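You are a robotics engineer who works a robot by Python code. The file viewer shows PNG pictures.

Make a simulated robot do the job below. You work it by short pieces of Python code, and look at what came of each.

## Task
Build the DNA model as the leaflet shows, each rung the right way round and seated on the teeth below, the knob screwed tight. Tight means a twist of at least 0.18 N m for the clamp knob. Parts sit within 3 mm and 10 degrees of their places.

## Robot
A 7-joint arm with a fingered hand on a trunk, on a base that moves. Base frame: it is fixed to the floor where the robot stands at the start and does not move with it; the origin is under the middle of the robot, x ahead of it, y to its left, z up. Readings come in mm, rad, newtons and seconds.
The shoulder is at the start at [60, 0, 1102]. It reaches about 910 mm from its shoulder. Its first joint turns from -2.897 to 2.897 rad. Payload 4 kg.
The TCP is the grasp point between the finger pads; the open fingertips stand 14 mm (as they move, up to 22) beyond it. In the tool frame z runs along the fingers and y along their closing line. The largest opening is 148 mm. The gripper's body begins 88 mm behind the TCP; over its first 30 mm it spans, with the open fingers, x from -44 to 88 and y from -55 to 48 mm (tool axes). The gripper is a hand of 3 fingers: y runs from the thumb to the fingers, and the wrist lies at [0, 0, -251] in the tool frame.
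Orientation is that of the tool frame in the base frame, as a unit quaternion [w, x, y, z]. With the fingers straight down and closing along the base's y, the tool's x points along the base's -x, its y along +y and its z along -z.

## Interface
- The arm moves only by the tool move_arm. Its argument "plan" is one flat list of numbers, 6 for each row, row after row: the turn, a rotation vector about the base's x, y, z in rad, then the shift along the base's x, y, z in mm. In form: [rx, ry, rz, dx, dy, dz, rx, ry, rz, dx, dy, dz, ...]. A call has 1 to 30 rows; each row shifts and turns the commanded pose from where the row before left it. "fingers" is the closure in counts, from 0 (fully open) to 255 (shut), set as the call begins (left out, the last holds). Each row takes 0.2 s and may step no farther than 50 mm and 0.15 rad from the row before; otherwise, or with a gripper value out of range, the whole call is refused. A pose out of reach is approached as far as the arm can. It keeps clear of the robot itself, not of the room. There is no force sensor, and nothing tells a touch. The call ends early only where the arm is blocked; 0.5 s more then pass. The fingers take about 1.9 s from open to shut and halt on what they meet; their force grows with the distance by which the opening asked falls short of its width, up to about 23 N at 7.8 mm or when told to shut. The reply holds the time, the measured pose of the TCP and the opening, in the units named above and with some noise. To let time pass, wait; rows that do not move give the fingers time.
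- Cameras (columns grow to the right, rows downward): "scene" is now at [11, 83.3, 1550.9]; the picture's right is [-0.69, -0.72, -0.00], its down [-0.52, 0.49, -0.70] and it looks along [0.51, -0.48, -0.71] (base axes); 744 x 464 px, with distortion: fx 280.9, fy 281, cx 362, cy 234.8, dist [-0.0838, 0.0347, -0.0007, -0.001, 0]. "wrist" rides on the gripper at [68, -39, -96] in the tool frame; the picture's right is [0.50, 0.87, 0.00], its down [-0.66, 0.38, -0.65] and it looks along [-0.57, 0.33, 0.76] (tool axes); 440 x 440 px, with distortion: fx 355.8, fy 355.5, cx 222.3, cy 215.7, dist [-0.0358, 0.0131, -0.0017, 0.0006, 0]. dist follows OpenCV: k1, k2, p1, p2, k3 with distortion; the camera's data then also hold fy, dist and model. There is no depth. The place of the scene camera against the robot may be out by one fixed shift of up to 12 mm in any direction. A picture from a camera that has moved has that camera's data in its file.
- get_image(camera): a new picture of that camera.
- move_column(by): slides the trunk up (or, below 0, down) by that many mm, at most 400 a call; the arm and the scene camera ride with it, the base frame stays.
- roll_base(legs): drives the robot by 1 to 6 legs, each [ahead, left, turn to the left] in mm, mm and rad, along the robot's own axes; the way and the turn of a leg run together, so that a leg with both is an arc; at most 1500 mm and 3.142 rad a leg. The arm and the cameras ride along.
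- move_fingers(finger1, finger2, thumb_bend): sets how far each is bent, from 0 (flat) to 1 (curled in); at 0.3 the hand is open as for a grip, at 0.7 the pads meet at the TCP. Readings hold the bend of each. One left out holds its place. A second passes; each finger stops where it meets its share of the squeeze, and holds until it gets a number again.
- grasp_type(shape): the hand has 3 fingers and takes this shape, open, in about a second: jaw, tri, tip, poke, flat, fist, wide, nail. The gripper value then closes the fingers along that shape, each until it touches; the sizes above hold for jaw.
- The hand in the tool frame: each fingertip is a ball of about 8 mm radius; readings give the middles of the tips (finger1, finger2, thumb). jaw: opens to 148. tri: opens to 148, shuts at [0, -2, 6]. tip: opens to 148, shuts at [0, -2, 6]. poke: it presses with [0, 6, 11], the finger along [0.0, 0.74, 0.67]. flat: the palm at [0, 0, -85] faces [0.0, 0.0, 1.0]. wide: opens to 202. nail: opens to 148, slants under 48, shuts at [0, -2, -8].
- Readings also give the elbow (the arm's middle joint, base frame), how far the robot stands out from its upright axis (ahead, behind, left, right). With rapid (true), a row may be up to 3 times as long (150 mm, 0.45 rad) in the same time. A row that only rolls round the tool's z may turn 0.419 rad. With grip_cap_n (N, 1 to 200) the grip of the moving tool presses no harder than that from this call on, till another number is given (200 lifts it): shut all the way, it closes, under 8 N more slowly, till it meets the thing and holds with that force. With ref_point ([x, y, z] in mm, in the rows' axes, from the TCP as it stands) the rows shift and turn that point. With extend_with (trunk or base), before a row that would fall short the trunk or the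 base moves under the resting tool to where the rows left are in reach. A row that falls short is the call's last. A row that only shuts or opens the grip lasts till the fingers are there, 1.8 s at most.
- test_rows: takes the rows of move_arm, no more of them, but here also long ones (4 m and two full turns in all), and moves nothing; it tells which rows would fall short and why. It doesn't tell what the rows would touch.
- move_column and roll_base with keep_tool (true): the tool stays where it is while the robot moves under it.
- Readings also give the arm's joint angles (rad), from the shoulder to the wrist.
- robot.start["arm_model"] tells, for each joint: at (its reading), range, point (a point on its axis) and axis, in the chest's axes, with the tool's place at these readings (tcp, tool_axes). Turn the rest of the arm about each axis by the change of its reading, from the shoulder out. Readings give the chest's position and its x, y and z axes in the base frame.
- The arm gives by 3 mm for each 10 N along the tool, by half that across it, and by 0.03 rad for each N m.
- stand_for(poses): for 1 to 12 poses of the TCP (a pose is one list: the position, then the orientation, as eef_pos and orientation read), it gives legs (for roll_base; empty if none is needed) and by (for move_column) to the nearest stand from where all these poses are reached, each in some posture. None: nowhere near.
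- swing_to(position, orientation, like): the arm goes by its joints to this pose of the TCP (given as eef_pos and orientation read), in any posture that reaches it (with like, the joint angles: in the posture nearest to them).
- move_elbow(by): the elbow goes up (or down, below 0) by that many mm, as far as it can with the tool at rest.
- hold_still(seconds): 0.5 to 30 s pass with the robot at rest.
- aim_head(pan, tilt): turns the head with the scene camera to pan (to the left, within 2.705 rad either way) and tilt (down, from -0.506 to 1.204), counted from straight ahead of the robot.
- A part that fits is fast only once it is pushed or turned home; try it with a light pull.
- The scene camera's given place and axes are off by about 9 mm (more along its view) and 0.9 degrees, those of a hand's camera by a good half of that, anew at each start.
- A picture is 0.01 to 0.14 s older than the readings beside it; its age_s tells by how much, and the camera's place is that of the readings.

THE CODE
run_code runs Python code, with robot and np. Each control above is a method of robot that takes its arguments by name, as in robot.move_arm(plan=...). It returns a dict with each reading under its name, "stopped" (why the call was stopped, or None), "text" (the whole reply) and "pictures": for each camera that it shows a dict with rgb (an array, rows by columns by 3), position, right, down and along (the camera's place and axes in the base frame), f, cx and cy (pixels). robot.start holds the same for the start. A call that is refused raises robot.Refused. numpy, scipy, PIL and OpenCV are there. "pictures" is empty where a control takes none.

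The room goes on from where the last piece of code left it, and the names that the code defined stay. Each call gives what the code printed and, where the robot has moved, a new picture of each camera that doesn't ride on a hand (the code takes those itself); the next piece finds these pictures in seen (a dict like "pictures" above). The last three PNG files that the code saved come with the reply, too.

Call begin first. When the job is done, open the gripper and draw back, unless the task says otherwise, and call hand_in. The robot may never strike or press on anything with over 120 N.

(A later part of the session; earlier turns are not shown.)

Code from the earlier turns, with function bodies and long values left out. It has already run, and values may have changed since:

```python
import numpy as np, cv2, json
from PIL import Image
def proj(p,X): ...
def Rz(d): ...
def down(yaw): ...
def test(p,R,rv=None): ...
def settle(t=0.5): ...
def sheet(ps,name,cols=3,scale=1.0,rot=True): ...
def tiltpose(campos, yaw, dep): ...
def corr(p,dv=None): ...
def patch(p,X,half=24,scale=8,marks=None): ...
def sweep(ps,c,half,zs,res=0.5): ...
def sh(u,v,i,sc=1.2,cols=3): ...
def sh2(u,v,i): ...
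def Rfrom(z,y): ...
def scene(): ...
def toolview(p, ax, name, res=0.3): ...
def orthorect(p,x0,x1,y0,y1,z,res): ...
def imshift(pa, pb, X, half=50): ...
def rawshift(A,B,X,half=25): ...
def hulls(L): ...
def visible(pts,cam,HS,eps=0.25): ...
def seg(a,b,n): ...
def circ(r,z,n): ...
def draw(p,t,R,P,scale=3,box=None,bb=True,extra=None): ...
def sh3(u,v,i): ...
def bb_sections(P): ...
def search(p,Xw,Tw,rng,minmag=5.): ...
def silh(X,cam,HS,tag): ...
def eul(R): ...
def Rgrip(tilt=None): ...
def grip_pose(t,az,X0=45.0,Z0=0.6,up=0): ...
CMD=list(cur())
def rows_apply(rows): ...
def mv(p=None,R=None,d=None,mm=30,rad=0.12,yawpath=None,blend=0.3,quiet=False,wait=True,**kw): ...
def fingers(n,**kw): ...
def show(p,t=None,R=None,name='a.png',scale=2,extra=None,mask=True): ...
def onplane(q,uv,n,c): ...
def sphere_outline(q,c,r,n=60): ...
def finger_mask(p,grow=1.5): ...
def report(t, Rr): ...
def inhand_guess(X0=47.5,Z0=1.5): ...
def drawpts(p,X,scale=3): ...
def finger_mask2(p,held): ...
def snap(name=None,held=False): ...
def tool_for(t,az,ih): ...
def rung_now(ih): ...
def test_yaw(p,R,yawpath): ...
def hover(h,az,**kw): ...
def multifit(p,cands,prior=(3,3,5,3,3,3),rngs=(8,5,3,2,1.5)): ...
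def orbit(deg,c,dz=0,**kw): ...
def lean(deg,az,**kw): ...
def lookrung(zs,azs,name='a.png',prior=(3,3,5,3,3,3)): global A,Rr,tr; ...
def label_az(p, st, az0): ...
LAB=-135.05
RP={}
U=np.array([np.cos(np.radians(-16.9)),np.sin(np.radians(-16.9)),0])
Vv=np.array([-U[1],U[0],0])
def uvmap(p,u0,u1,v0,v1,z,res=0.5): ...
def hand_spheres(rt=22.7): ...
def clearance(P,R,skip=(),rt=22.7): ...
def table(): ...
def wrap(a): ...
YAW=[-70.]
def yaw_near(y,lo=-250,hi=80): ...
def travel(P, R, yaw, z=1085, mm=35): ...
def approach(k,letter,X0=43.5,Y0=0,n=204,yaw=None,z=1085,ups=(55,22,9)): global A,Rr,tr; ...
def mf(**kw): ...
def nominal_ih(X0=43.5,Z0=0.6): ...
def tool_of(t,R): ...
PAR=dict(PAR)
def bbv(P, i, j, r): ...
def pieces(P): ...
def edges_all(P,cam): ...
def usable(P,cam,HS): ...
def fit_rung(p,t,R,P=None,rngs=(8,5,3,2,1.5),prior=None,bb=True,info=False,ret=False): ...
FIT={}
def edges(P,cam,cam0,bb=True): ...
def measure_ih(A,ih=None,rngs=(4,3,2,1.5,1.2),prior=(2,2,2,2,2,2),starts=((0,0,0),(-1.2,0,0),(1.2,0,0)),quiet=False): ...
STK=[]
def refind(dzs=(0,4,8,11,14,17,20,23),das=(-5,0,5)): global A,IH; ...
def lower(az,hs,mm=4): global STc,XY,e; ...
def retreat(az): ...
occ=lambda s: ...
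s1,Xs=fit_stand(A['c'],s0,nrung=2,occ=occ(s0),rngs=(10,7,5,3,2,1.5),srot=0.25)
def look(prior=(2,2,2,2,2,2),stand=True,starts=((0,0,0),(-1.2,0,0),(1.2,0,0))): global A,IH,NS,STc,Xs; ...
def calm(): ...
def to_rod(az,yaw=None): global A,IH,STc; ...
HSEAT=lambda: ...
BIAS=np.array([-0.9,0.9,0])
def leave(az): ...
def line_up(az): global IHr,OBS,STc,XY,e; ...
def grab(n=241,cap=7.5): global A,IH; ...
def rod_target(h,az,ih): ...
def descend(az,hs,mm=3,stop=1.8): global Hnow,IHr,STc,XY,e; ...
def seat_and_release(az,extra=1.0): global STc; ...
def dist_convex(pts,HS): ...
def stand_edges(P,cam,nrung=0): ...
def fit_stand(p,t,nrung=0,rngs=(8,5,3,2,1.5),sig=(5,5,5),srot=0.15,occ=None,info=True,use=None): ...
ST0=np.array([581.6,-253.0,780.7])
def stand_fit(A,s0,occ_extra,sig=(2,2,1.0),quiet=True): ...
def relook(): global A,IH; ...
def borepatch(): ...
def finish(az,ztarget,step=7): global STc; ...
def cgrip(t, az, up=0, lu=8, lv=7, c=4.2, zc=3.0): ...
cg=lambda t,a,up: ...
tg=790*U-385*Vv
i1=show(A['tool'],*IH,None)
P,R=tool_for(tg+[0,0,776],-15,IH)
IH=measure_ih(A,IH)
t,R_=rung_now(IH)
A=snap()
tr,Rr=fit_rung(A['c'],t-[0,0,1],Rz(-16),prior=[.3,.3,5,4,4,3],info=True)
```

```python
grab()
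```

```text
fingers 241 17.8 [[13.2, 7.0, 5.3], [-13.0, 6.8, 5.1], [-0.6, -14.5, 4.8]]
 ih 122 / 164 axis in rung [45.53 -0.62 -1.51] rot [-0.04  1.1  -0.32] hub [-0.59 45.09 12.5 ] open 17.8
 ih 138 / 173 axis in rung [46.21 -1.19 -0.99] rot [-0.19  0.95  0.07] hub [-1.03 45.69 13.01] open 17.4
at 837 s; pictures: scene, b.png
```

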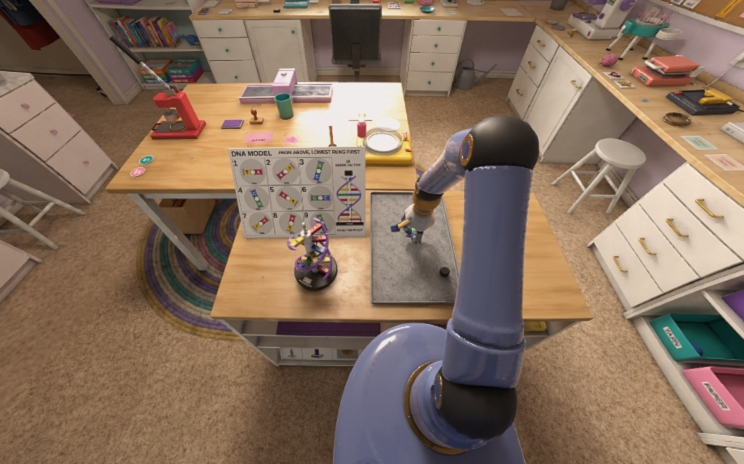

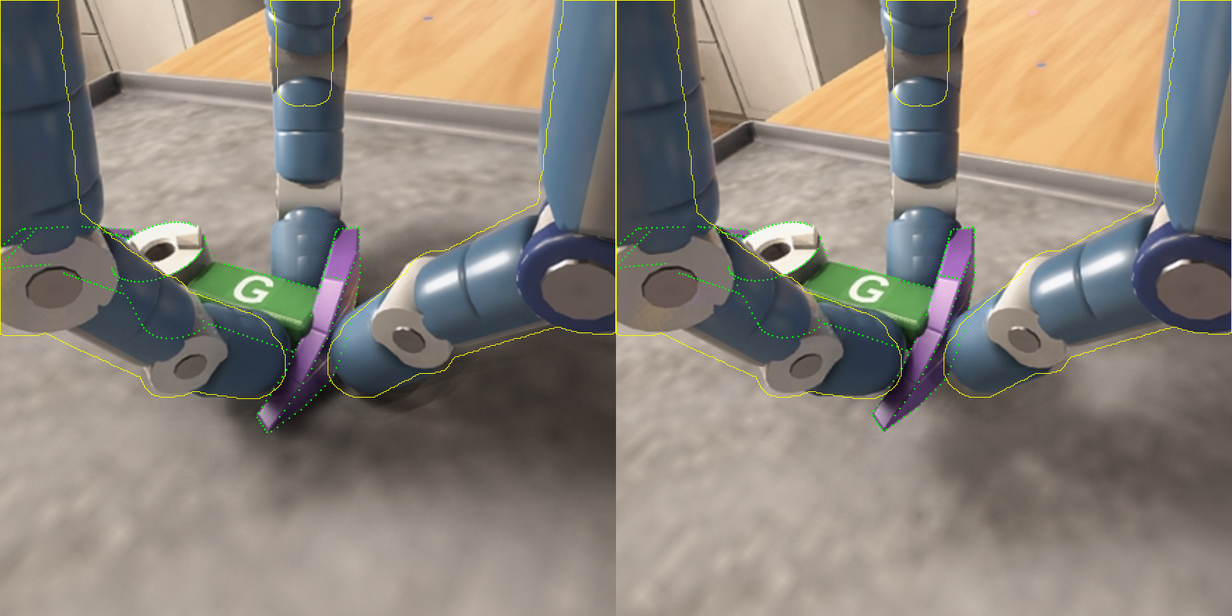

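```python
AZ=-26.4
print(yaw_near(AZ+90))
to_rod(AZ)
def toprung():
    c=dict(A['c']); m=c['mask'].copy(); t,R=rung_now(IH)
    for Pc in pieces(PAR):
        q=proj(c,t+R.apply(Pc)); cv2.fillConvexPoly(m,cv2.convexHull(np.round(q).astype(np.int32)),int(m.max()))
    c['mask']=cv2.dilate(m,np.ones((3,3),np.uint8))
    t1,R1=fit_rung(c,[582.5,-252.5,ST0[2]+STK[-1][0]],Rz(STK[-1][1]),prior=[.3,.3,2,3,3,1],info=True); print(' top rung',t1,eul(R1),'held hub',t)
    return t1,R1,c
t1,R1,c=toprung(); show(c,t1,R1,'a.png',extra=Xs)
```

```text
63.599999999999994
at [ 626.  -274.6 1095.4] err [2.61 0.48 0.48] rot [ 0.12 -0.2   0.06] q [-0.134, 0.763, 0.827, 1.061, -0.387, 1.606, -2.138] open 17.0
 ih 140 / 167 axis in rung [46.86 -1.41 -0.98] rot [-0.2   1.19  1.1 ] hub [-1.25 46.29 13.35] open 17.0
 ih 137 / 166 axis in rung [46.84 -1.34 -1.03] rot [-0.21  1.23  1.23] hub [-1.17 46.28 13.33] open 17.0
   >> stand 116 [ 580.44 -251.6   781.1 ] hub bottom - rod top [ 0.62 -0.57 61.62] rot [-26.38  -0.05  -0.13]
 ih 138 / 162 axis in rung [46.86 -1.23 -0.96] rot [-0.27  0.84  0.86] hub [-1.01 46.33 13.08] open 16.3
   >> stand 80 [ 581.03 -253.91  780.63] hub bottom - rod top [-1.24  3.2  25.72] rot [-26.34   0.4    0.38]
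 ih 142 / 168 axis in rung [46.9  -1.3  -0.92] rot [-0.26  0.88  0.71] hub [-1.09 46.36 13.15] open 16.3
   >> stand 21 [ 581.03 -253.91  780.63] hub bottom - rod top [-0.65  1.62  6.05] rot [-26.41  -0.05   0.14]
mean stand [ 580.88 -253.34  780.75] residual [-0.26  0.42  6.05]
 fit n 188 med 0.24 inl 0.79 top rung [ 582.88 -251.11  956.87] [-62.07  -0.19   0.06] held hub [ 580.36 -252.31 1023.25]
at 852 s; pictures: scene, c.png, a.png
```

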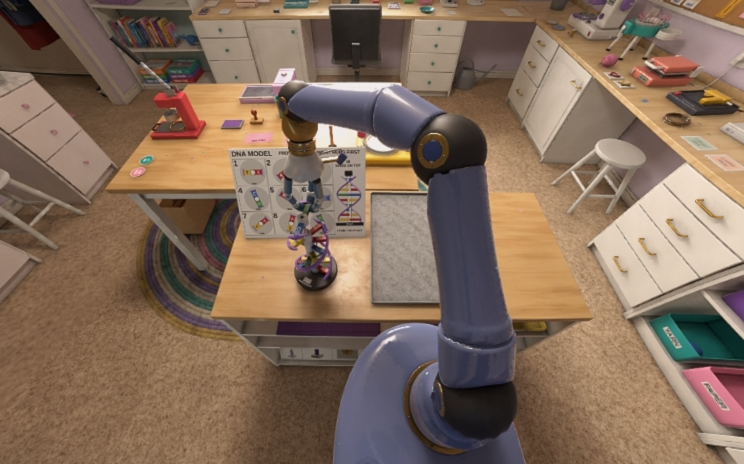

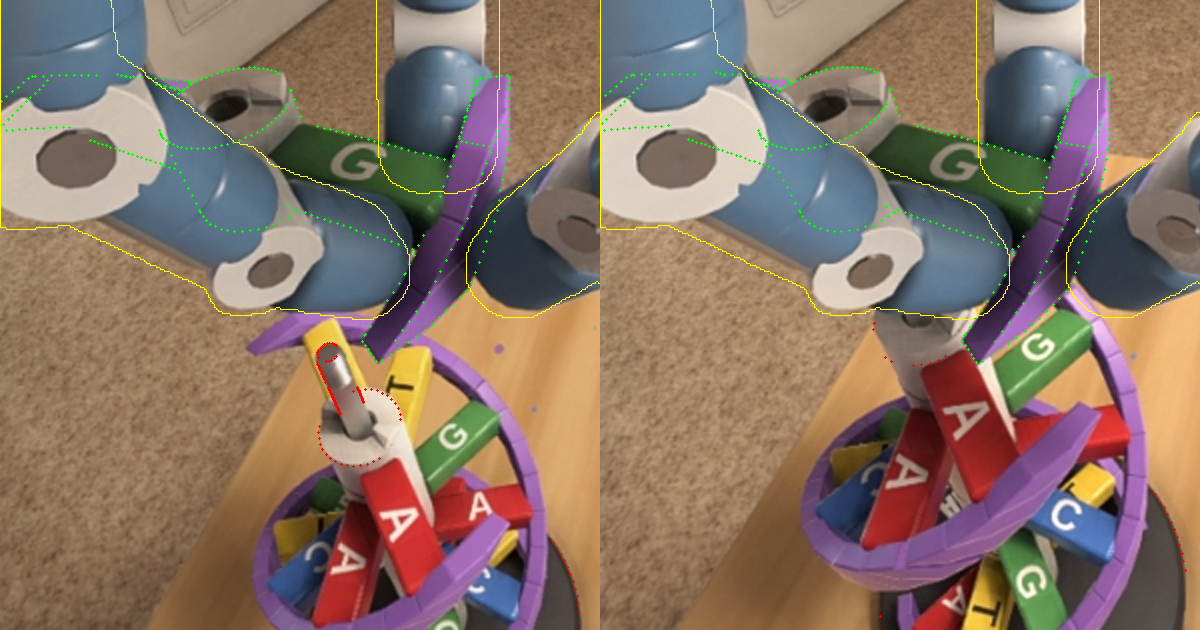

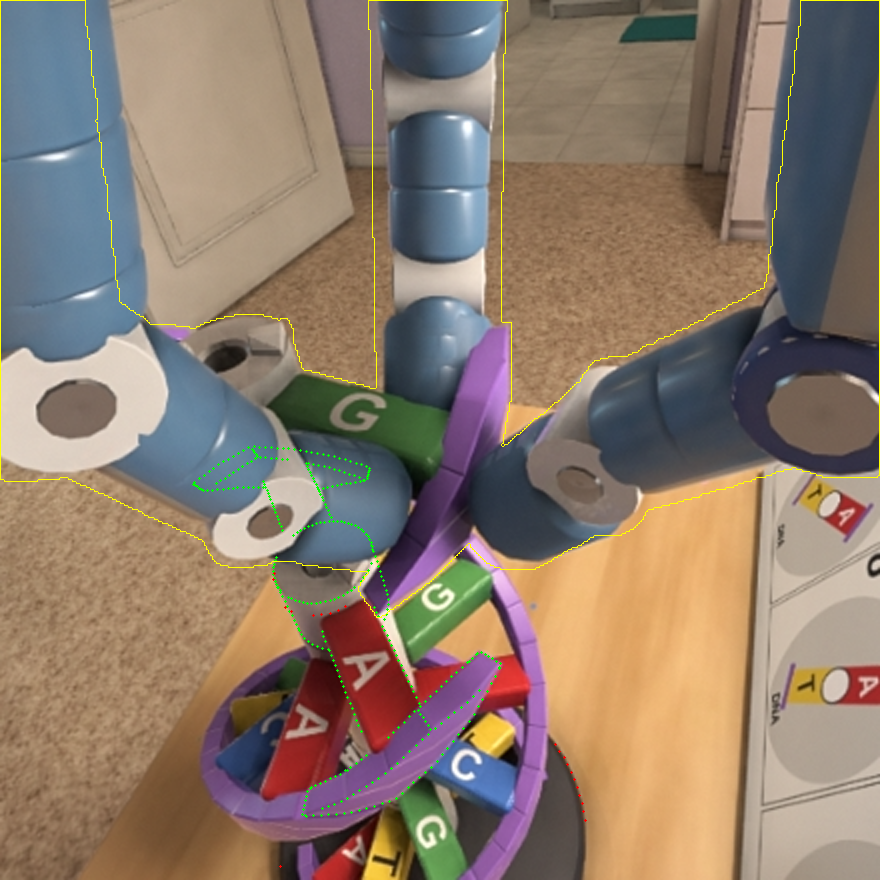

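```python
ims=[]
for h in (60,48):
    mv(*rod_target(h,AZ,IH),mm=10,quiet=True,blend=0); calm(); e=look()
    t1,R1,c=toprung(); ims.append(show(c,t1,R1,None,scale=5,extra=Xs,mask=False)[1100:1800,550:1250])
sheet(ims,'a.png',2,1,rot=False)
```

```text
 ih 133 / 163 axis in rung [46.77 -1.22 -0.94] rot [-0.34  0.94  0.6 ] hub [-0.95 46.24 13.16] open 16.6
   >> stand 111 [ 582.07 -252.01  780.82] hub bottom - rod top [-1.64 -0.56 59.9 ] rot [-26.33  -0.06   0.11]
 fit n 310 med 0.19 inl 0.82 top rung [ 582.46 -251.64  955.64] [-61.56   0.07  -0.09] held hub [ 580.41 -252.58 1077.29]
 ih 139 / 166 axis in rung [46.77 -1.21 -0.98] rot [-0.33  0.96  0.58] hub [-0.94 46.23 13.14] open 16.6
   >> stand 101 [ 582.55 -251.95  781.15] hub bottom - rod top [-2.19 -0.46 47.62] rot [-26.41  -0.02   0.02]
 fit n 296 med 0.24 inl 0.86 top rung [ 583.05 -251.99  956.48] [-61.65   0.06  -0.17] held hub [ 580.36 -252.41 1065.34]
at 856 s; pictures: scene, a.png
```

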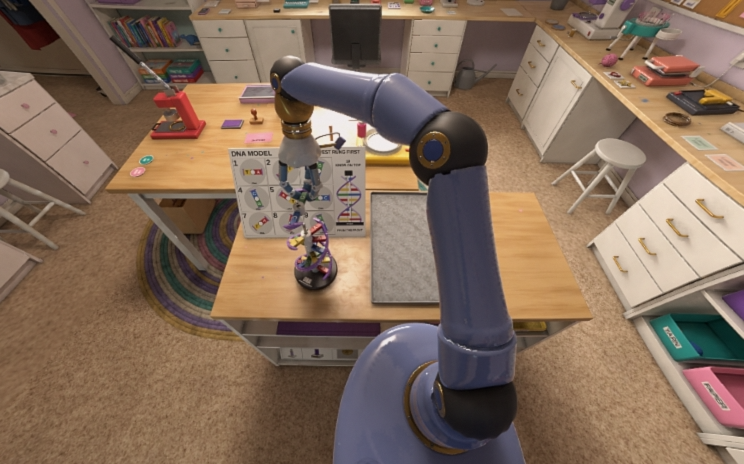

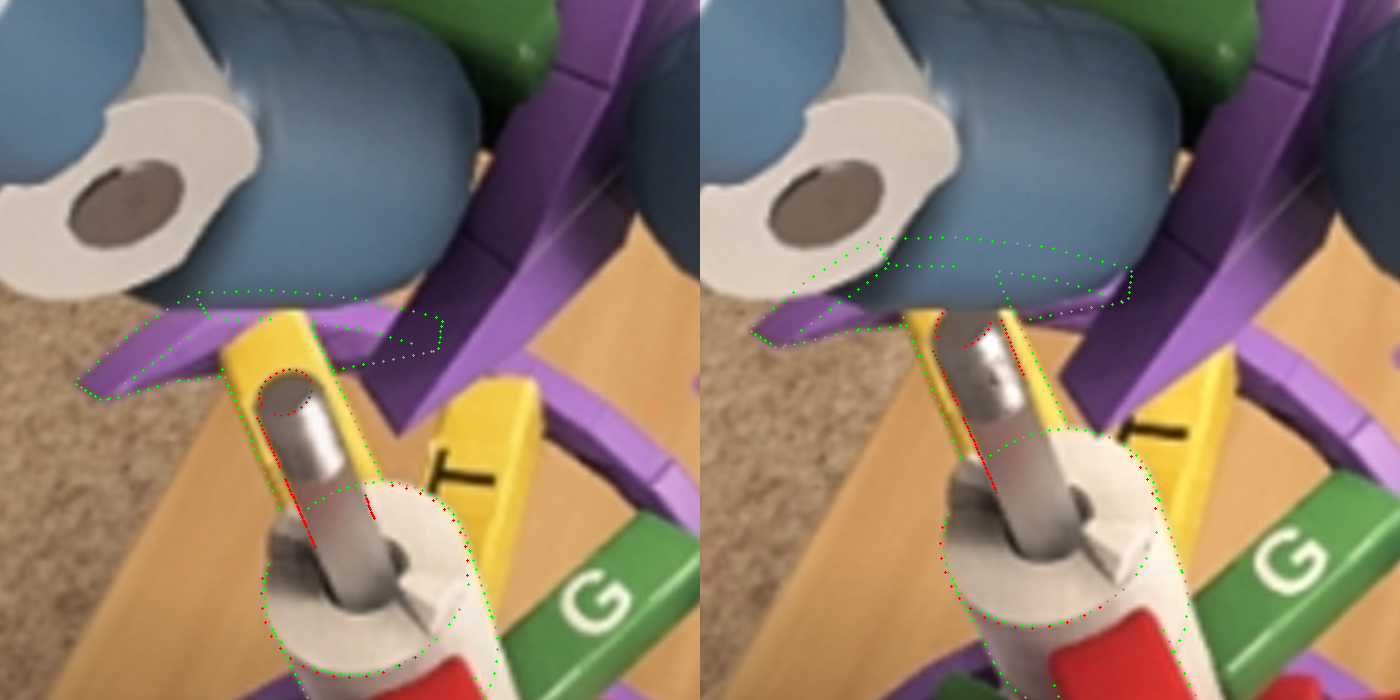

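```python
XY=np.array([582.1,-251.7,780.8]); IHr=IH
def step(h,mm=4):
    global t1,R1,Hnow
    mv(*rod_target(h,AZ,IHr),mm=mm,quiet=True,blend=0); calm(); Hnow=h
    print('h',h,end=' '); im=relook(); t1,R1,c=toprung()
    cam=A['c']['position']; tz=cam+(t1-cam)*(955.6-cam[2])/(t1[2]-cam[2])
    print('    hub(true)-rod',(rung_now(IH)[0]-CMD[1].apply(BIAS))[:2]-(0.5*(t1+tz)-[0.45,0.15,0])[:2])
    return im
ims=[step(25,10),step(8),step(3,3)]
sheet(ims,'a.png',3,0.8,rot=False)
```

```text
h 25 135 shift (tool) [ 0.43  0.08 -0.17] turn [0.41 0.01 0.45]
 fit n 237 med 0.22 inl 0.86 top rung [ 582.81 -251.81  956.53] [-61.73   0.09  -0.17] held hub [ 581.34 -251.13 1042.55]
    hub(true)-rod [-0.48 -0.67]
h 8 136 shift (tool) [-0.02  0.08 -0.12] turn [-0.06  0.1   0.1 ]
 fit n 200 med 0.23 inl 0.84 top rung [ 581.34 -252.42  957.28] [-62.04   0.03  -0.04] held hub [ 581.53 -250.72 1025.5 ]
    hub(true)-rod [1.35 0.06]
h 3 131 shift (tool) [-0.02  0.09 -0.15] turn [-0.17  0.11  0.12]
 fit n 201 med 0.25 inl 0.86 top rung [ 582.   -253.02  956.53] [-62.04   0.09   0.  ] held hub [ 581.53 -250.72 1020.53]
    hub(true)-rod [0.55 0.93]
at 863 s; pictures: scene, a.png
```

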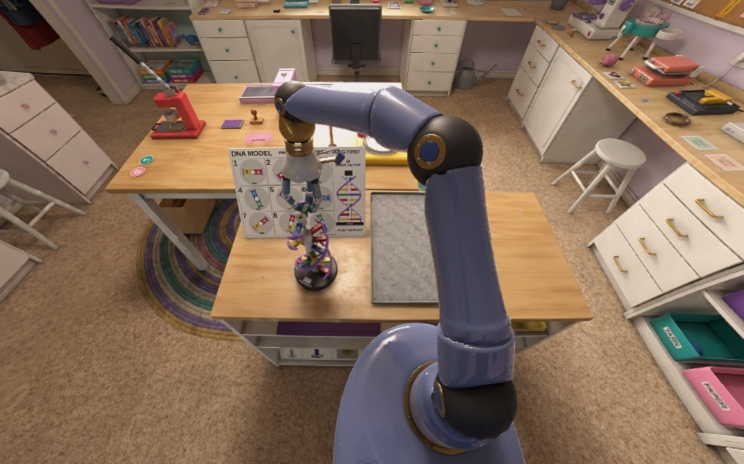

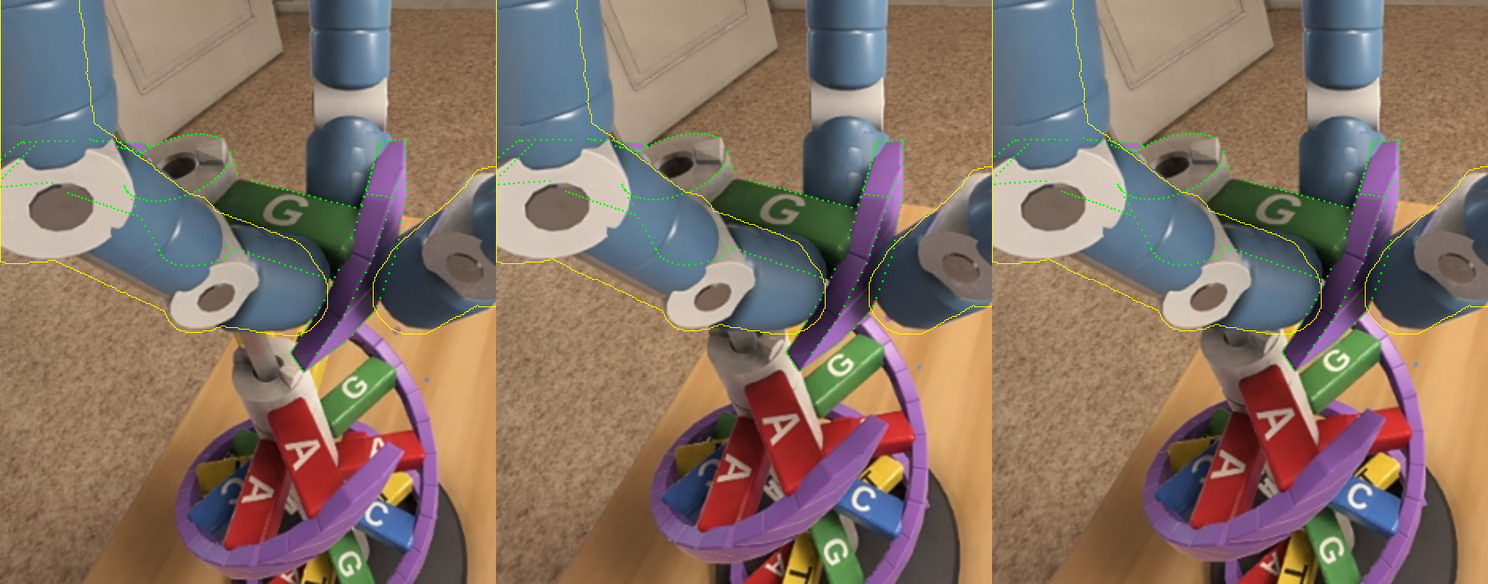

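```python
XY[:2]-=[0.4,0.4]; ims=[]
for h in (0,-3,-6,-9,-13,-18):
    ims.append(step(h,2))
    if (IH[0]-IHr[0])[2]<-1.6 or FIT['good']<80: print('!! caught?'); break
sheet(ims[-3:],'a.png',3,0.8,rot=False)
```

```text
h 0 133 shift (tool) [-0.07  0.11 -0.03] turn [ 0.1   0.03 -0.01]
 fit n 190 med 0.22 inl 0.82 top rung [ 581.73 -251.9   957.46] [-62.06   0.14  -0.02] held hub [ 581.12 -251.06 1017.41]
    hub(true)-rod [ 0.59 -0.9 ]
h -3 135 shift (tool) [-0.05  0.1  -0.06] turn [-0.04  0.03 -0.  ]
 fit n 188 med 0.23 inl 0.79 top rung [ 581.49 -252.22  956.95] [-62.12   0.11  -0.01] held hub [ 581.12 -251.08 1014.44]
    hub(true)-rod [ 0.74 -0.42]
h -6 133 shift (tool) [ 0.27  0.21 -1.  ] turn [-0.22  1.24  0.42]
 fit n 181 med 0.24 inl 0.79 top rung [ 581.26 -252.31  957.05] [-62.11   0.18   0.01] held hub [ 581.02 -251.4  1012.39]
    hub(true)-rod [ 0.9  -0.69]
h -9 125 shift (tool) [ 0.64  0.22 -0.64] turn [-0.26  0.92  0.94]
 fit n 184 med 0.24 inl 0.79 top rung [ 580.9  -252.27  956.88] [-62.13   0.05  -0.02] held hub [ 580.79 -251.7  1009.03]
    hub(true)-rod [ 1.   -0.98]
h -13 134 shift (tool) [-0.2   0.31 -0.09] turn [-0.03  0.36 -0.04]
 fit n 157 med 0.21 inl 0.83 top rung [ 581.53 -251.2   956.34] [-62.13   0.15   0.06] held hub [ 581.01 -250.86 1004.51]
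    hub(true)-rod [ 0.48 -1.01]
h -18 136 shift (tool) [ 0.43 -0.09 -0.73] turn [-0.19  0.22 -0.21]
 fit n 143 med 0.28 inl 0.76 top rung [ 582.03 -251.01  956.54] [-62.2   -0.01  -0.08] held hub [ 581.17 -251.65 1000.07]
    hub(true)-rod [ 0.19 -2.09]
at 874 s; pictures: scene, a.png
```

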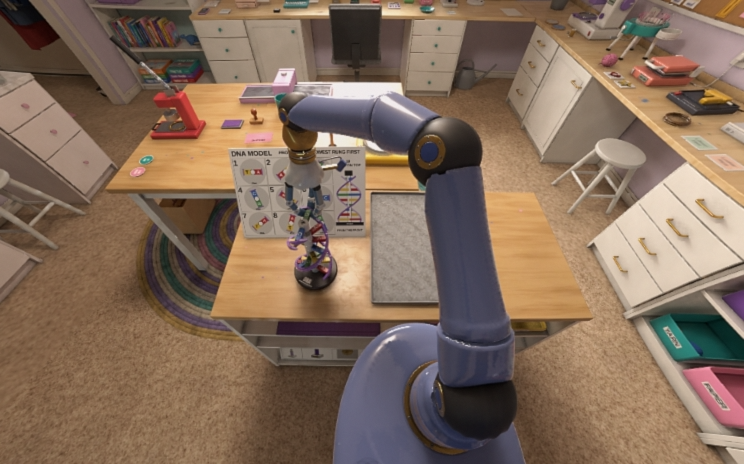

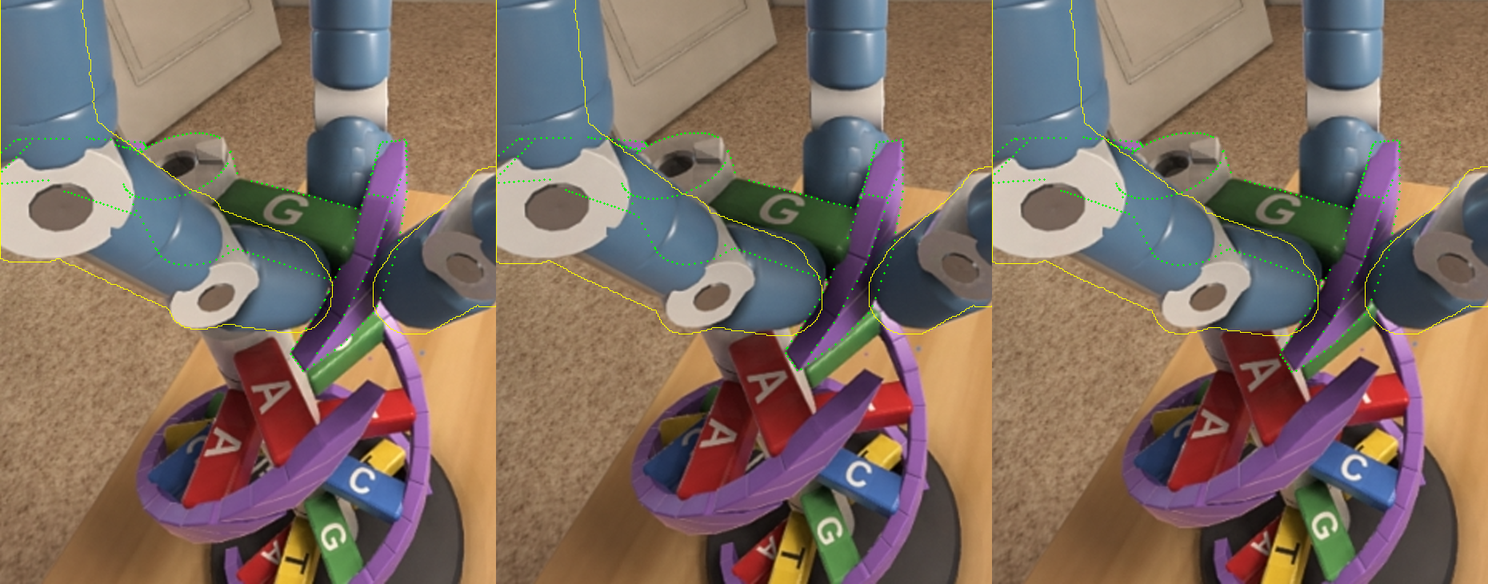

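```python
mv(d=[0,0.4,0],mm=2,blend=0,quiet=True)
ok=finish(AZ,977.6,step=5); print(ok)
```

```text
134 shift (tool) [ 1.84 -0.46 -2.01] turn [0.48 2.46 2.19]
[ 581.05 -252.79  996.25] [-24.2    2.45   0.52]
142 shift (tool) [ 0.75 -0.21 -2.28] turn [0.34 2.92 1.09]
[ 581.37 -251.72  991.57] [-25.3    2.92   0.37]
!! caught
False
at 878 s; pictures: scene, a.png
```

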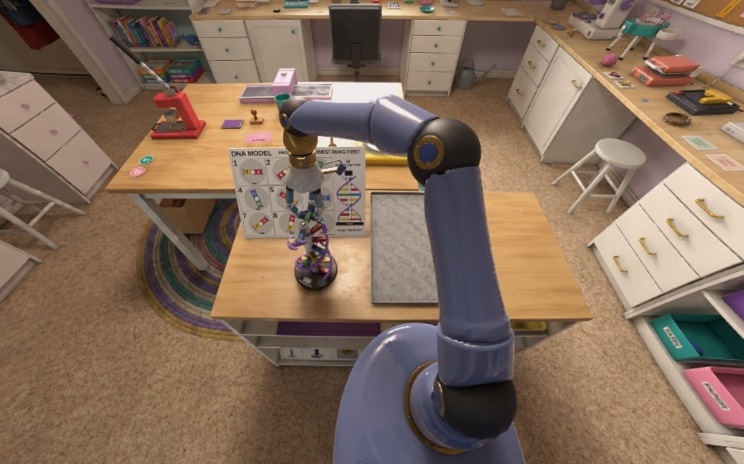

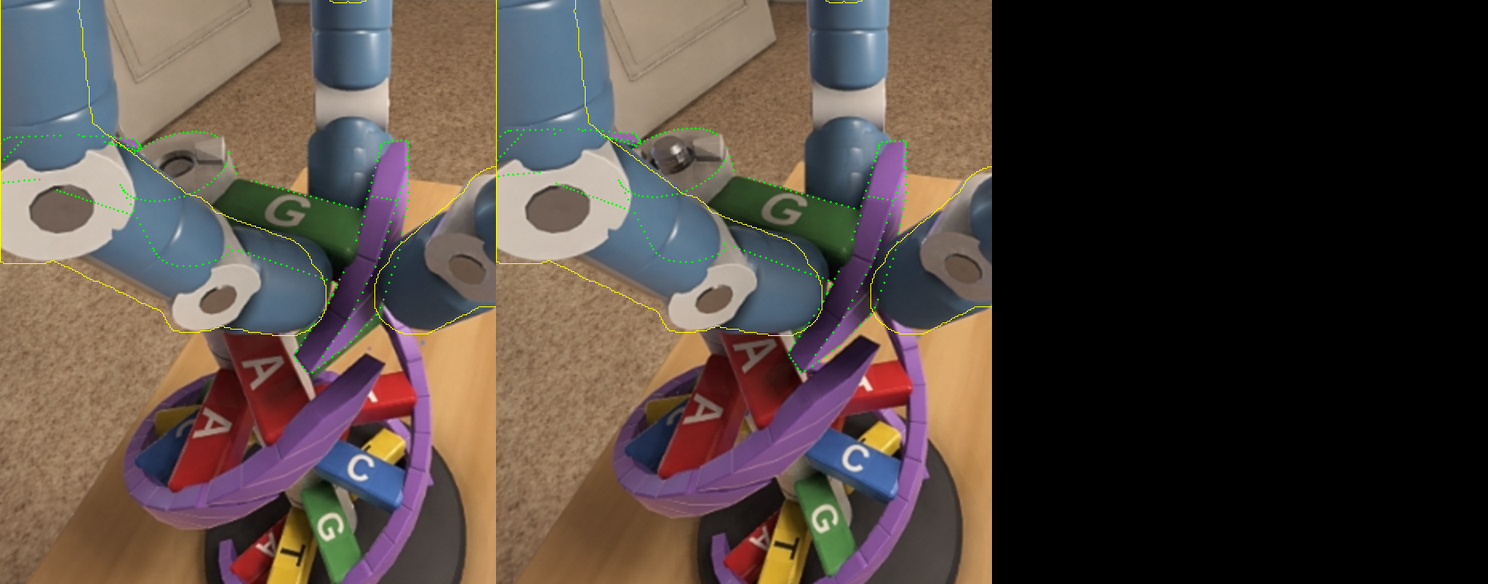

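```python
d=CMD[1].apply([1.2,-0.3,0]); d[2]=0
mv(d=d,mm=2,blend=0,quiet=True); calm(); ims=[relook()]; print(rung_now(IH)[0],eul(rung_now(IH)[1]))
for i in range(2):
    mv(d=[0,0,-4],mm=2,blend=0,quiet=True); calm(); ims.append(relook()); print(rung_now(IH)[0],eul(rung_now(IH)[1]))
    if (IH[0]-IHr[0])[2]<-3.5: break
sheet(ims[-3:],'a.png',3,0.8,rot=False)
```

```text
143 shift (tool) [-0.03 -0.36 -2.28] turn [ 0.2   2.38 -0.28]
[ 581.58 -252.3   991.55] [-26.67   2.38   0.19]
132 shift (tool) [ 0.52 -0.25 -0.86] turn [0.18 0.25 0.13]
[ 581.01 -252.62  986.17] [-26.27   0.25   0.18]
126 shift (tool) [ 0.11 -0.11 -0.99] turn [ 0.17  0.55 -0.36]
[ 581.1  -252.2   982.32] [-26.76   0.55   0.17]
at 883 s; pictures: scene, a.png
```

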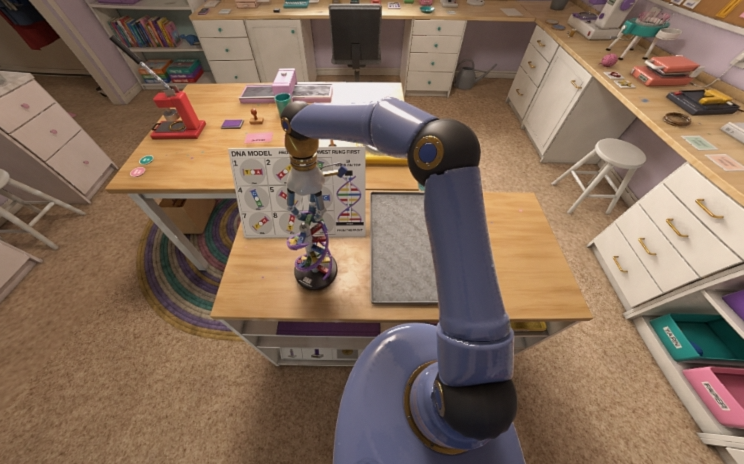

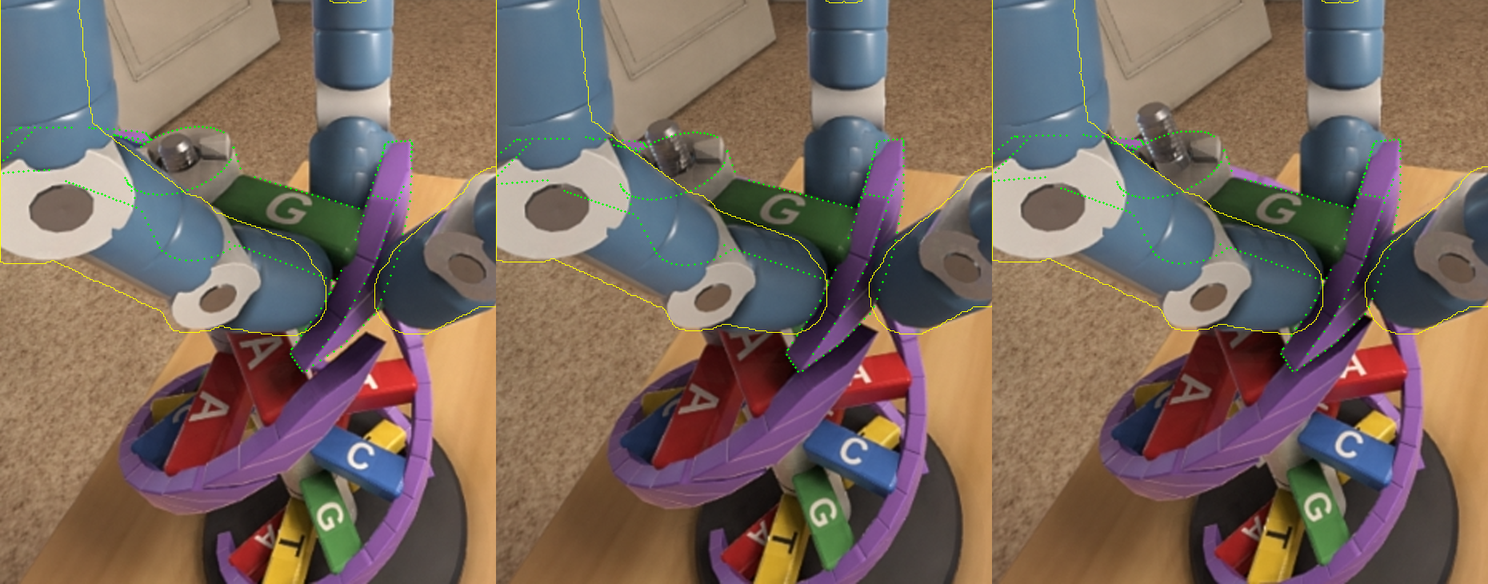

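```python
ok=finish(AZ,977.6,step=7); print(ok)
```

```text
120 shift (tool) [ 0.13  0.43 -2.74] turn [-0.43  2.76  0.04]
[ 580.88 -252.14  978.62] [-26.37   2.76  -0.43]
fingers 203 29.1 [[20.7, 11.1, 5.7], [-20.2, 10.8, 5.9], [0.0, -22.2, 5.4]]
 best 179 of 218 [ 580.92 -252.11  978.39] [-26.1    0.24  -0.32]
 rung [ 580.92 -252.11  978.39] [-26.1    0.24  -0.32] hand in rung frame [46.7  -1.32 -3.33] rot [-0.63  0.72  0.9 ]
z 978.3894596142669 target 977.6 yaw err 0.30107944286507404
True
at 886 s; pictures: scene, a.png
```

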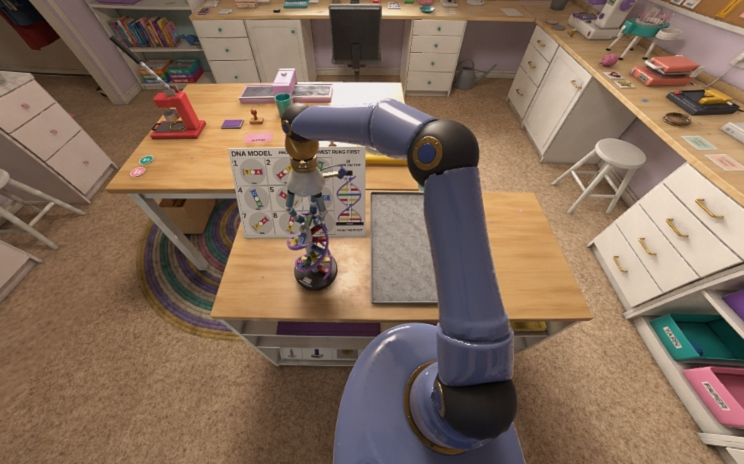

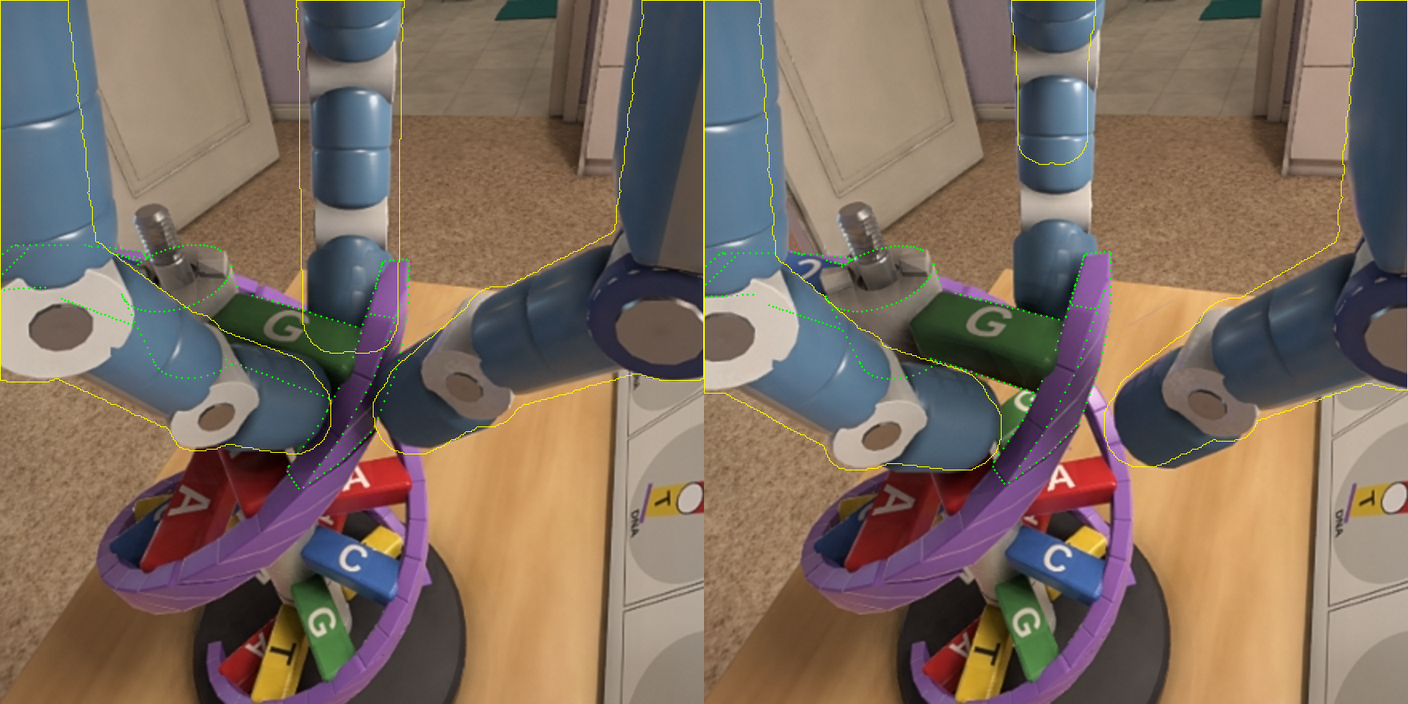

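```python
A9=A; t9=tr.copy()
STK.append((196.3,wrap(eul(Rr)[0]))); del RP['r9']; leave(AZ)
Image.fromarray(patch(A9['c'],t9+[0,0,20],half=40,scale=10,marks=np.array([t9+[0,0,z] for z in (10.8,15,20,25,30)]))).save('a.png')
print(CMD[0],YAW)
```

```text
at [ 635.6 -277.2 1082.2] err [ 1.79  0.91 -2.8 ] rot [ 0.26  0.1  -0.08] q [-0.141, 0.791, 0.822, 1.045, -0.414, 1.592, -2.15] open 29.5
[ 634.35 -277.83 1084.16] [63.599999999999994]
at 891 s; pictures: scene, a.png
```

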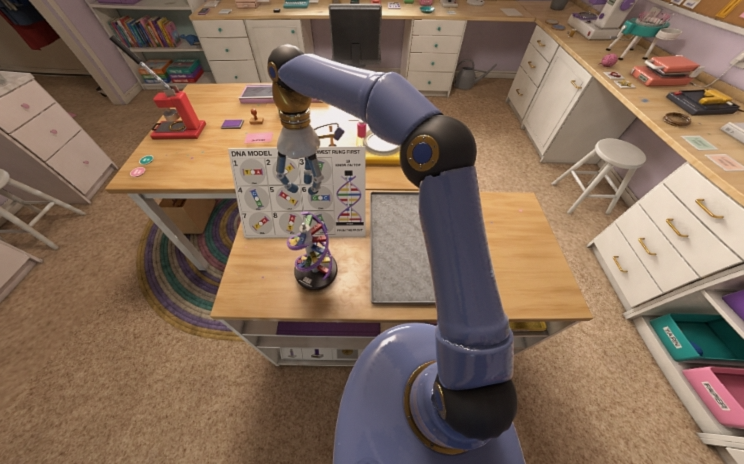

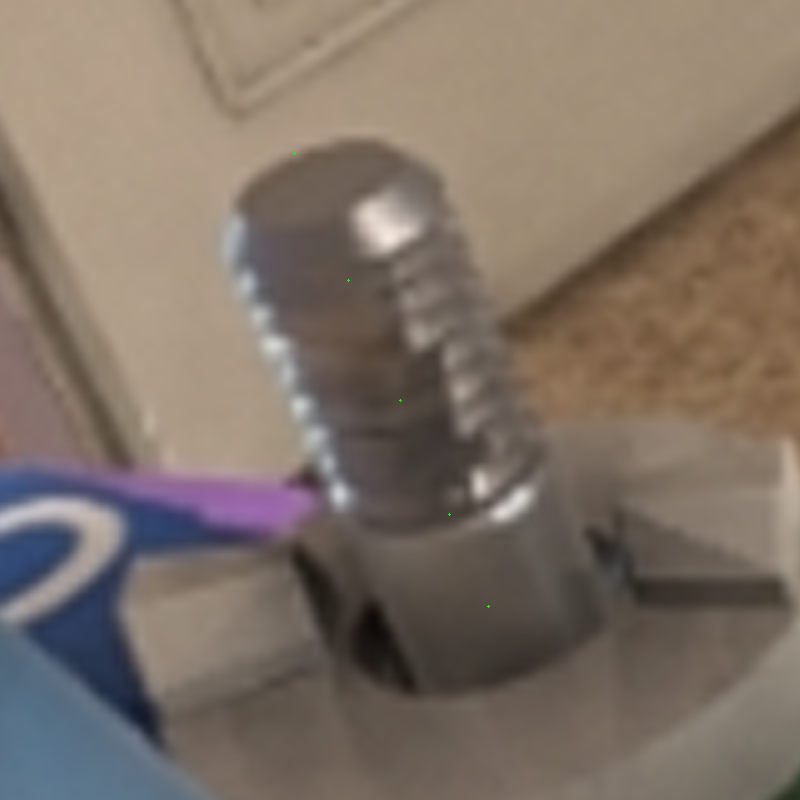

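```python
def stackview(azc,dist,camz,dep):
    yaw=azc-30; d=np.array([np.cos(np.radians(azc)),np.sin(np.radians(azc))])
    return tiltpose(np.r_[ST0[:2]-dist*d,camz],yaw,dep)
for azc in (70,40,0):
    P,R=stackview(azc,230,985,25); wr=P+R.apply([0,0,-251])
    print(azc,P,wr,np.linalg.norm(wr-[123,-432,1101]),clearance(P,R,rt=82), np.hypot(*(P-ST0)[:2]))
test(*stackview(70,230,985,25))
```

```text
70 [ 541.08 -365.09  929.49] [ 505.84 -461.57 1158.51] 388.2643517072023 {'rim': np.float64(125.84733525673579), 'knob': np.float64(232.25569146116226), 'leaf': np.float64(116.85044004308679)} 119.18887444151648
40 [ 490.46 -329.81  929.49] [ 411.7  -395.75 1158.51] 296.59958895071395 {'rim': np.float64(124.912523714826), 'knob': np.float64(235.25296019245224), 'leaf': np.float64(192.70657891100814)} 119.18887444151649
0 [ 462.41 -253.26  929.49] [ 359.69 -253.15 1158.51] 302.1914258777968 {'rim': np.float64(126.2181999660144), 'knob': np.float64(309.5264397402724), 'leaf': np.float64(231.79635225397521)} 119.18887444151652
every row is in reach
fingertips at the last pose, as now bent (base frame): [[519.0, -367.0, 921.0], [548.0, -344.0, 935.0], [556.0, -380.0, 922.0]]
at 891 s; pictures: scene
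```

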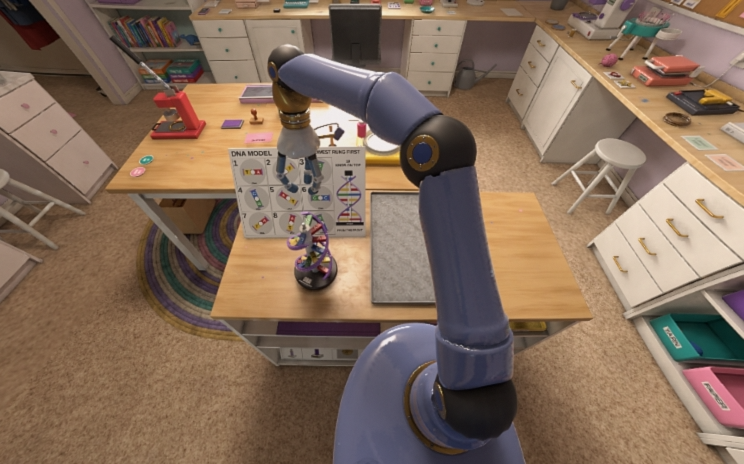

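```python
def hand_gap(P,R,rt):
    S=hand_spheres(rt); W=P+R.apply(S[:,:3]); return (np.hypot(np.clip(np.hypot(*(W[:,:2]-ST0[:2]).T)-56,0,None),np.clip(W[:,2]-1030,0,None))-S[:,3]).min()
P,R=stackview(95,290,985,16); print(P,hand_gap(P,R,50),clearance(P,R,rt=50))
travel(P,R,65); fingers(110); mv(P,R,mm=25); calm()
A=snap(); V1=A
def allrungs(A,verbose=True):
    c=A['c']; out=[]; im=cv2.resize(c['rgb'],None,fx=3,fy=3,interpolation=cv2.INTER_CUBIC)
    for i,(z,a) in enumerate(STK):
        t1,R1=fit_rung(c,ST0+[0,0,z],Rz(a),prior=[.3,.3,3,1,1,3],rngs=(4,3,2,1.5,1.2))
        out.append((t1,R1,FIT['good']))
        if verbose: print(i+1,t1,'az err',round((eul(R1)[0]-LAB-36*i+90)%180-90,1),FIT['good'],FIT['n'])
    return out
o=allrungs(A)
Image.fromarray(A['rgb']).resize((1320,1320),Image.BICUBIC).rotate(180).save('a.png')
```

```text
[ 596.85 -424.19  947.5 ] 58.51480963270957 {'rim': np.float64(146.92134780007333), 'knob': np.float64(225.41477501613386), 'leaf': np.float64(80.24625469979864)}
at [ 598.1 -425.8 1087.3] err [ 1.25 -1.61  2.3 ] rot [-0.17  0.05 -0.02] q [0.644, 0.723, 1.091, 1.468, -0.054, 1.318, -2.653] open 29.5
fingers 110 82.9 [[42.8, 24.7, 6.2], [-43.7, 24.8, 6.0], [0.0, -50.6, 6.6]]
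at [ 597.9 -423.1  946.5] err [ 1.05  1.09 -1.  ] rot [-0.08 -0.06  0.01] q [0.602, 0.906, 0.976, 1.642, -0.171, 1.016, -2.712] open 82.9
1 [ 582.1  -254.04  805.26] az err 4.5 134 235
2 [ 582.16 -253.6   824.25] az err -1.4 178 246
3 [ 582.14 -253.05  845.55] az err -0.3 152 229
4 [ 581.98 -253.66  867.33] az err 0.5 161 258
5 [ 582.16 -254.28  889.58] az err -0.3 177 280
6 [ 582.45 -253.77  910.88] az err -1.2 203 298
7 [ 582.49 -254.1   933.95] az err 1.0 134 203
8 [ 581.89 -253.61  954.94] az err 0.8 103 146
9 [ 582.01 -255.11  977.25] az err 0.0 151 238
at 898 s; pictures: scene, a.png
```

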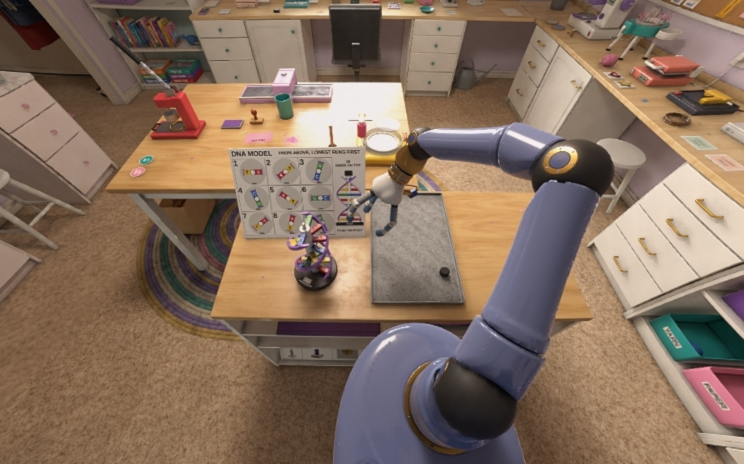

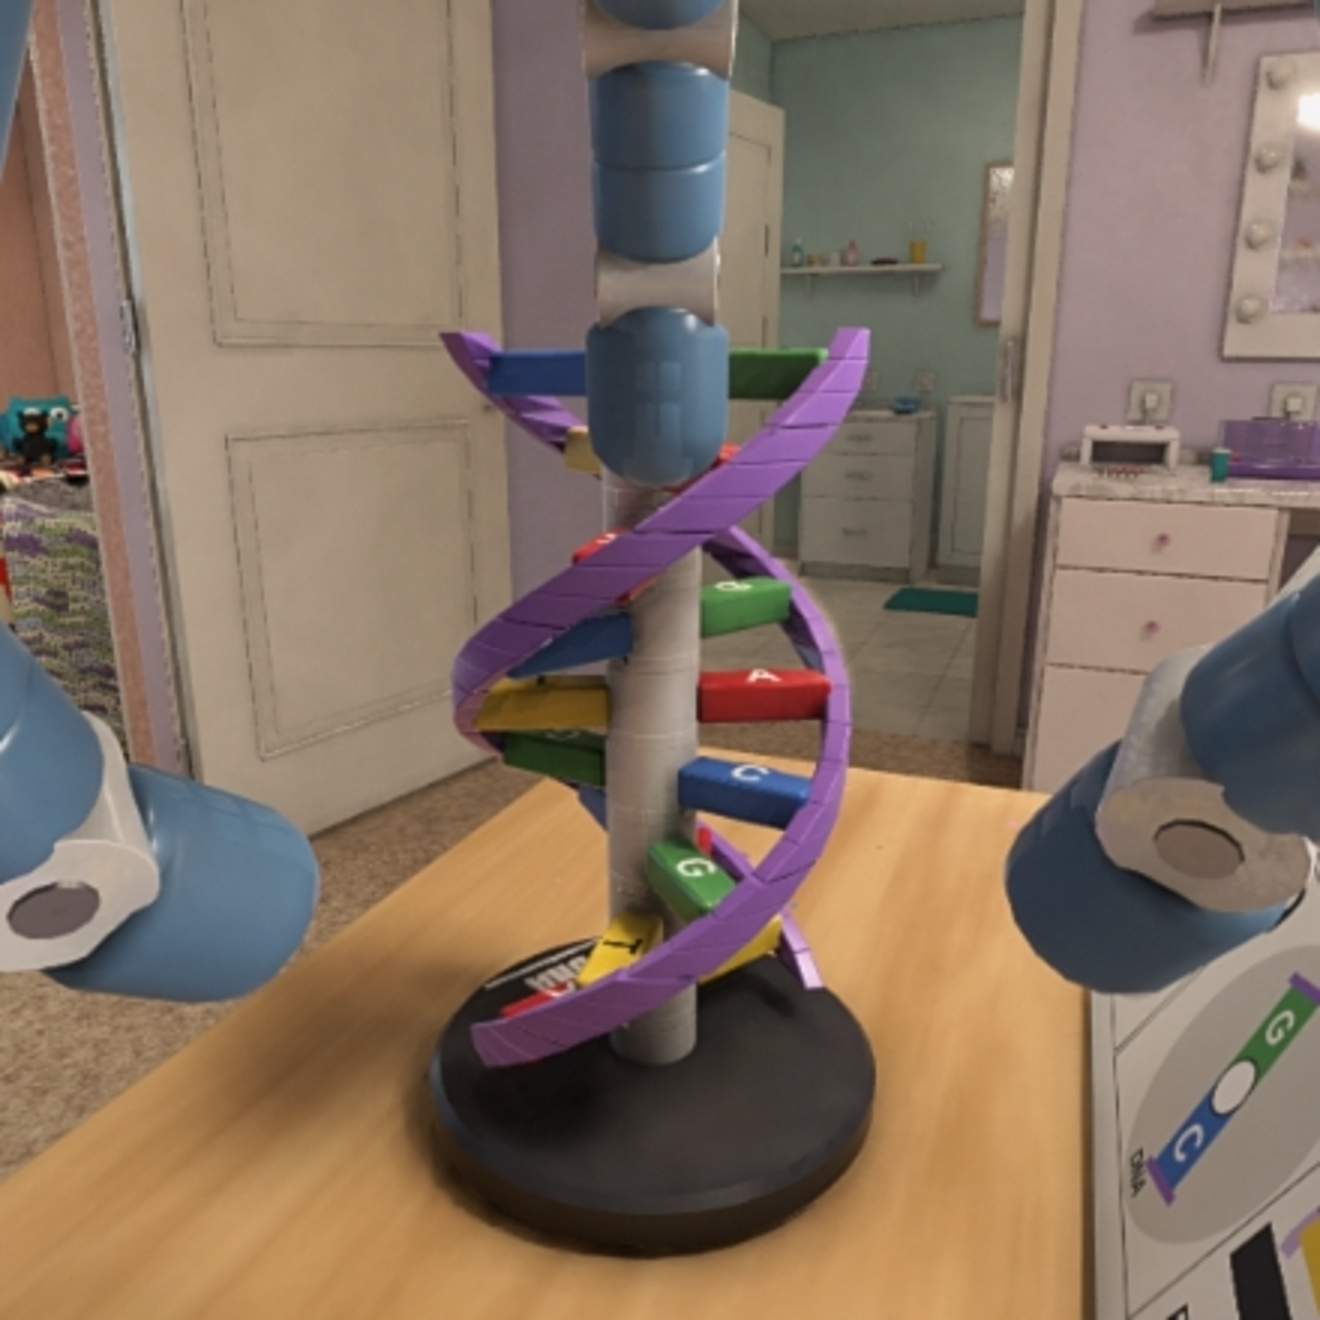

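```python
P,R=tiltpose(np.r_[(560*U-40*Vv)[:2],1200],-47,47); print(P,clearance(P,R,rt=82))
mv([CMD[0][0],CMD[0][1],1110],down(65),mm=25,quiet=True)
travel(P,R,-47,z=1110); fingers(0); calm()
A=snap(); 
up=0.5*U+np.array([0,0,0.866]); o0=755*U+np.array([0,0,763.5])
res=0.33; xs=np.arange(200,-250,-res); ys=np.arange(325,-5,-res); Xg,Yg=np.meshgrid(xs,ys)
W=o0+Xg.reshape(-1,1)*Vv+Yg.reshape(-1,1)*up
uv=proj(A['c'],W).reshape(*Xg.shape,2).astype(np.float32)
Image.fromarray(cv2.remap(A['rgb'],uv[...,0],uv[...,1],cv2.INTER_CUBIC)).save('a.png')
```

```text
[ 602.49 -225.24 1107.02] {'rim': np.float64(326.5312343604727), 'knob': np.float64(460.2671974731012), 'leaf': np.float64(184.69220844181538)}
at [ 601.9 -224.6 1111.3] err [-0.59  0.64  1.3 ] rot [0.43 0.15 0.08] q [-0.387, 0.524, 0.513, 1.267, -0.276, 1.388, -0.157] open 82.9
fingers 0 147.4 [[71.0, 41.0, 5.5], [-71.1, 41.0, 6.3], [0.2, -83.0, 5.7]]
at 907 s; pictures: scene, a.png
```

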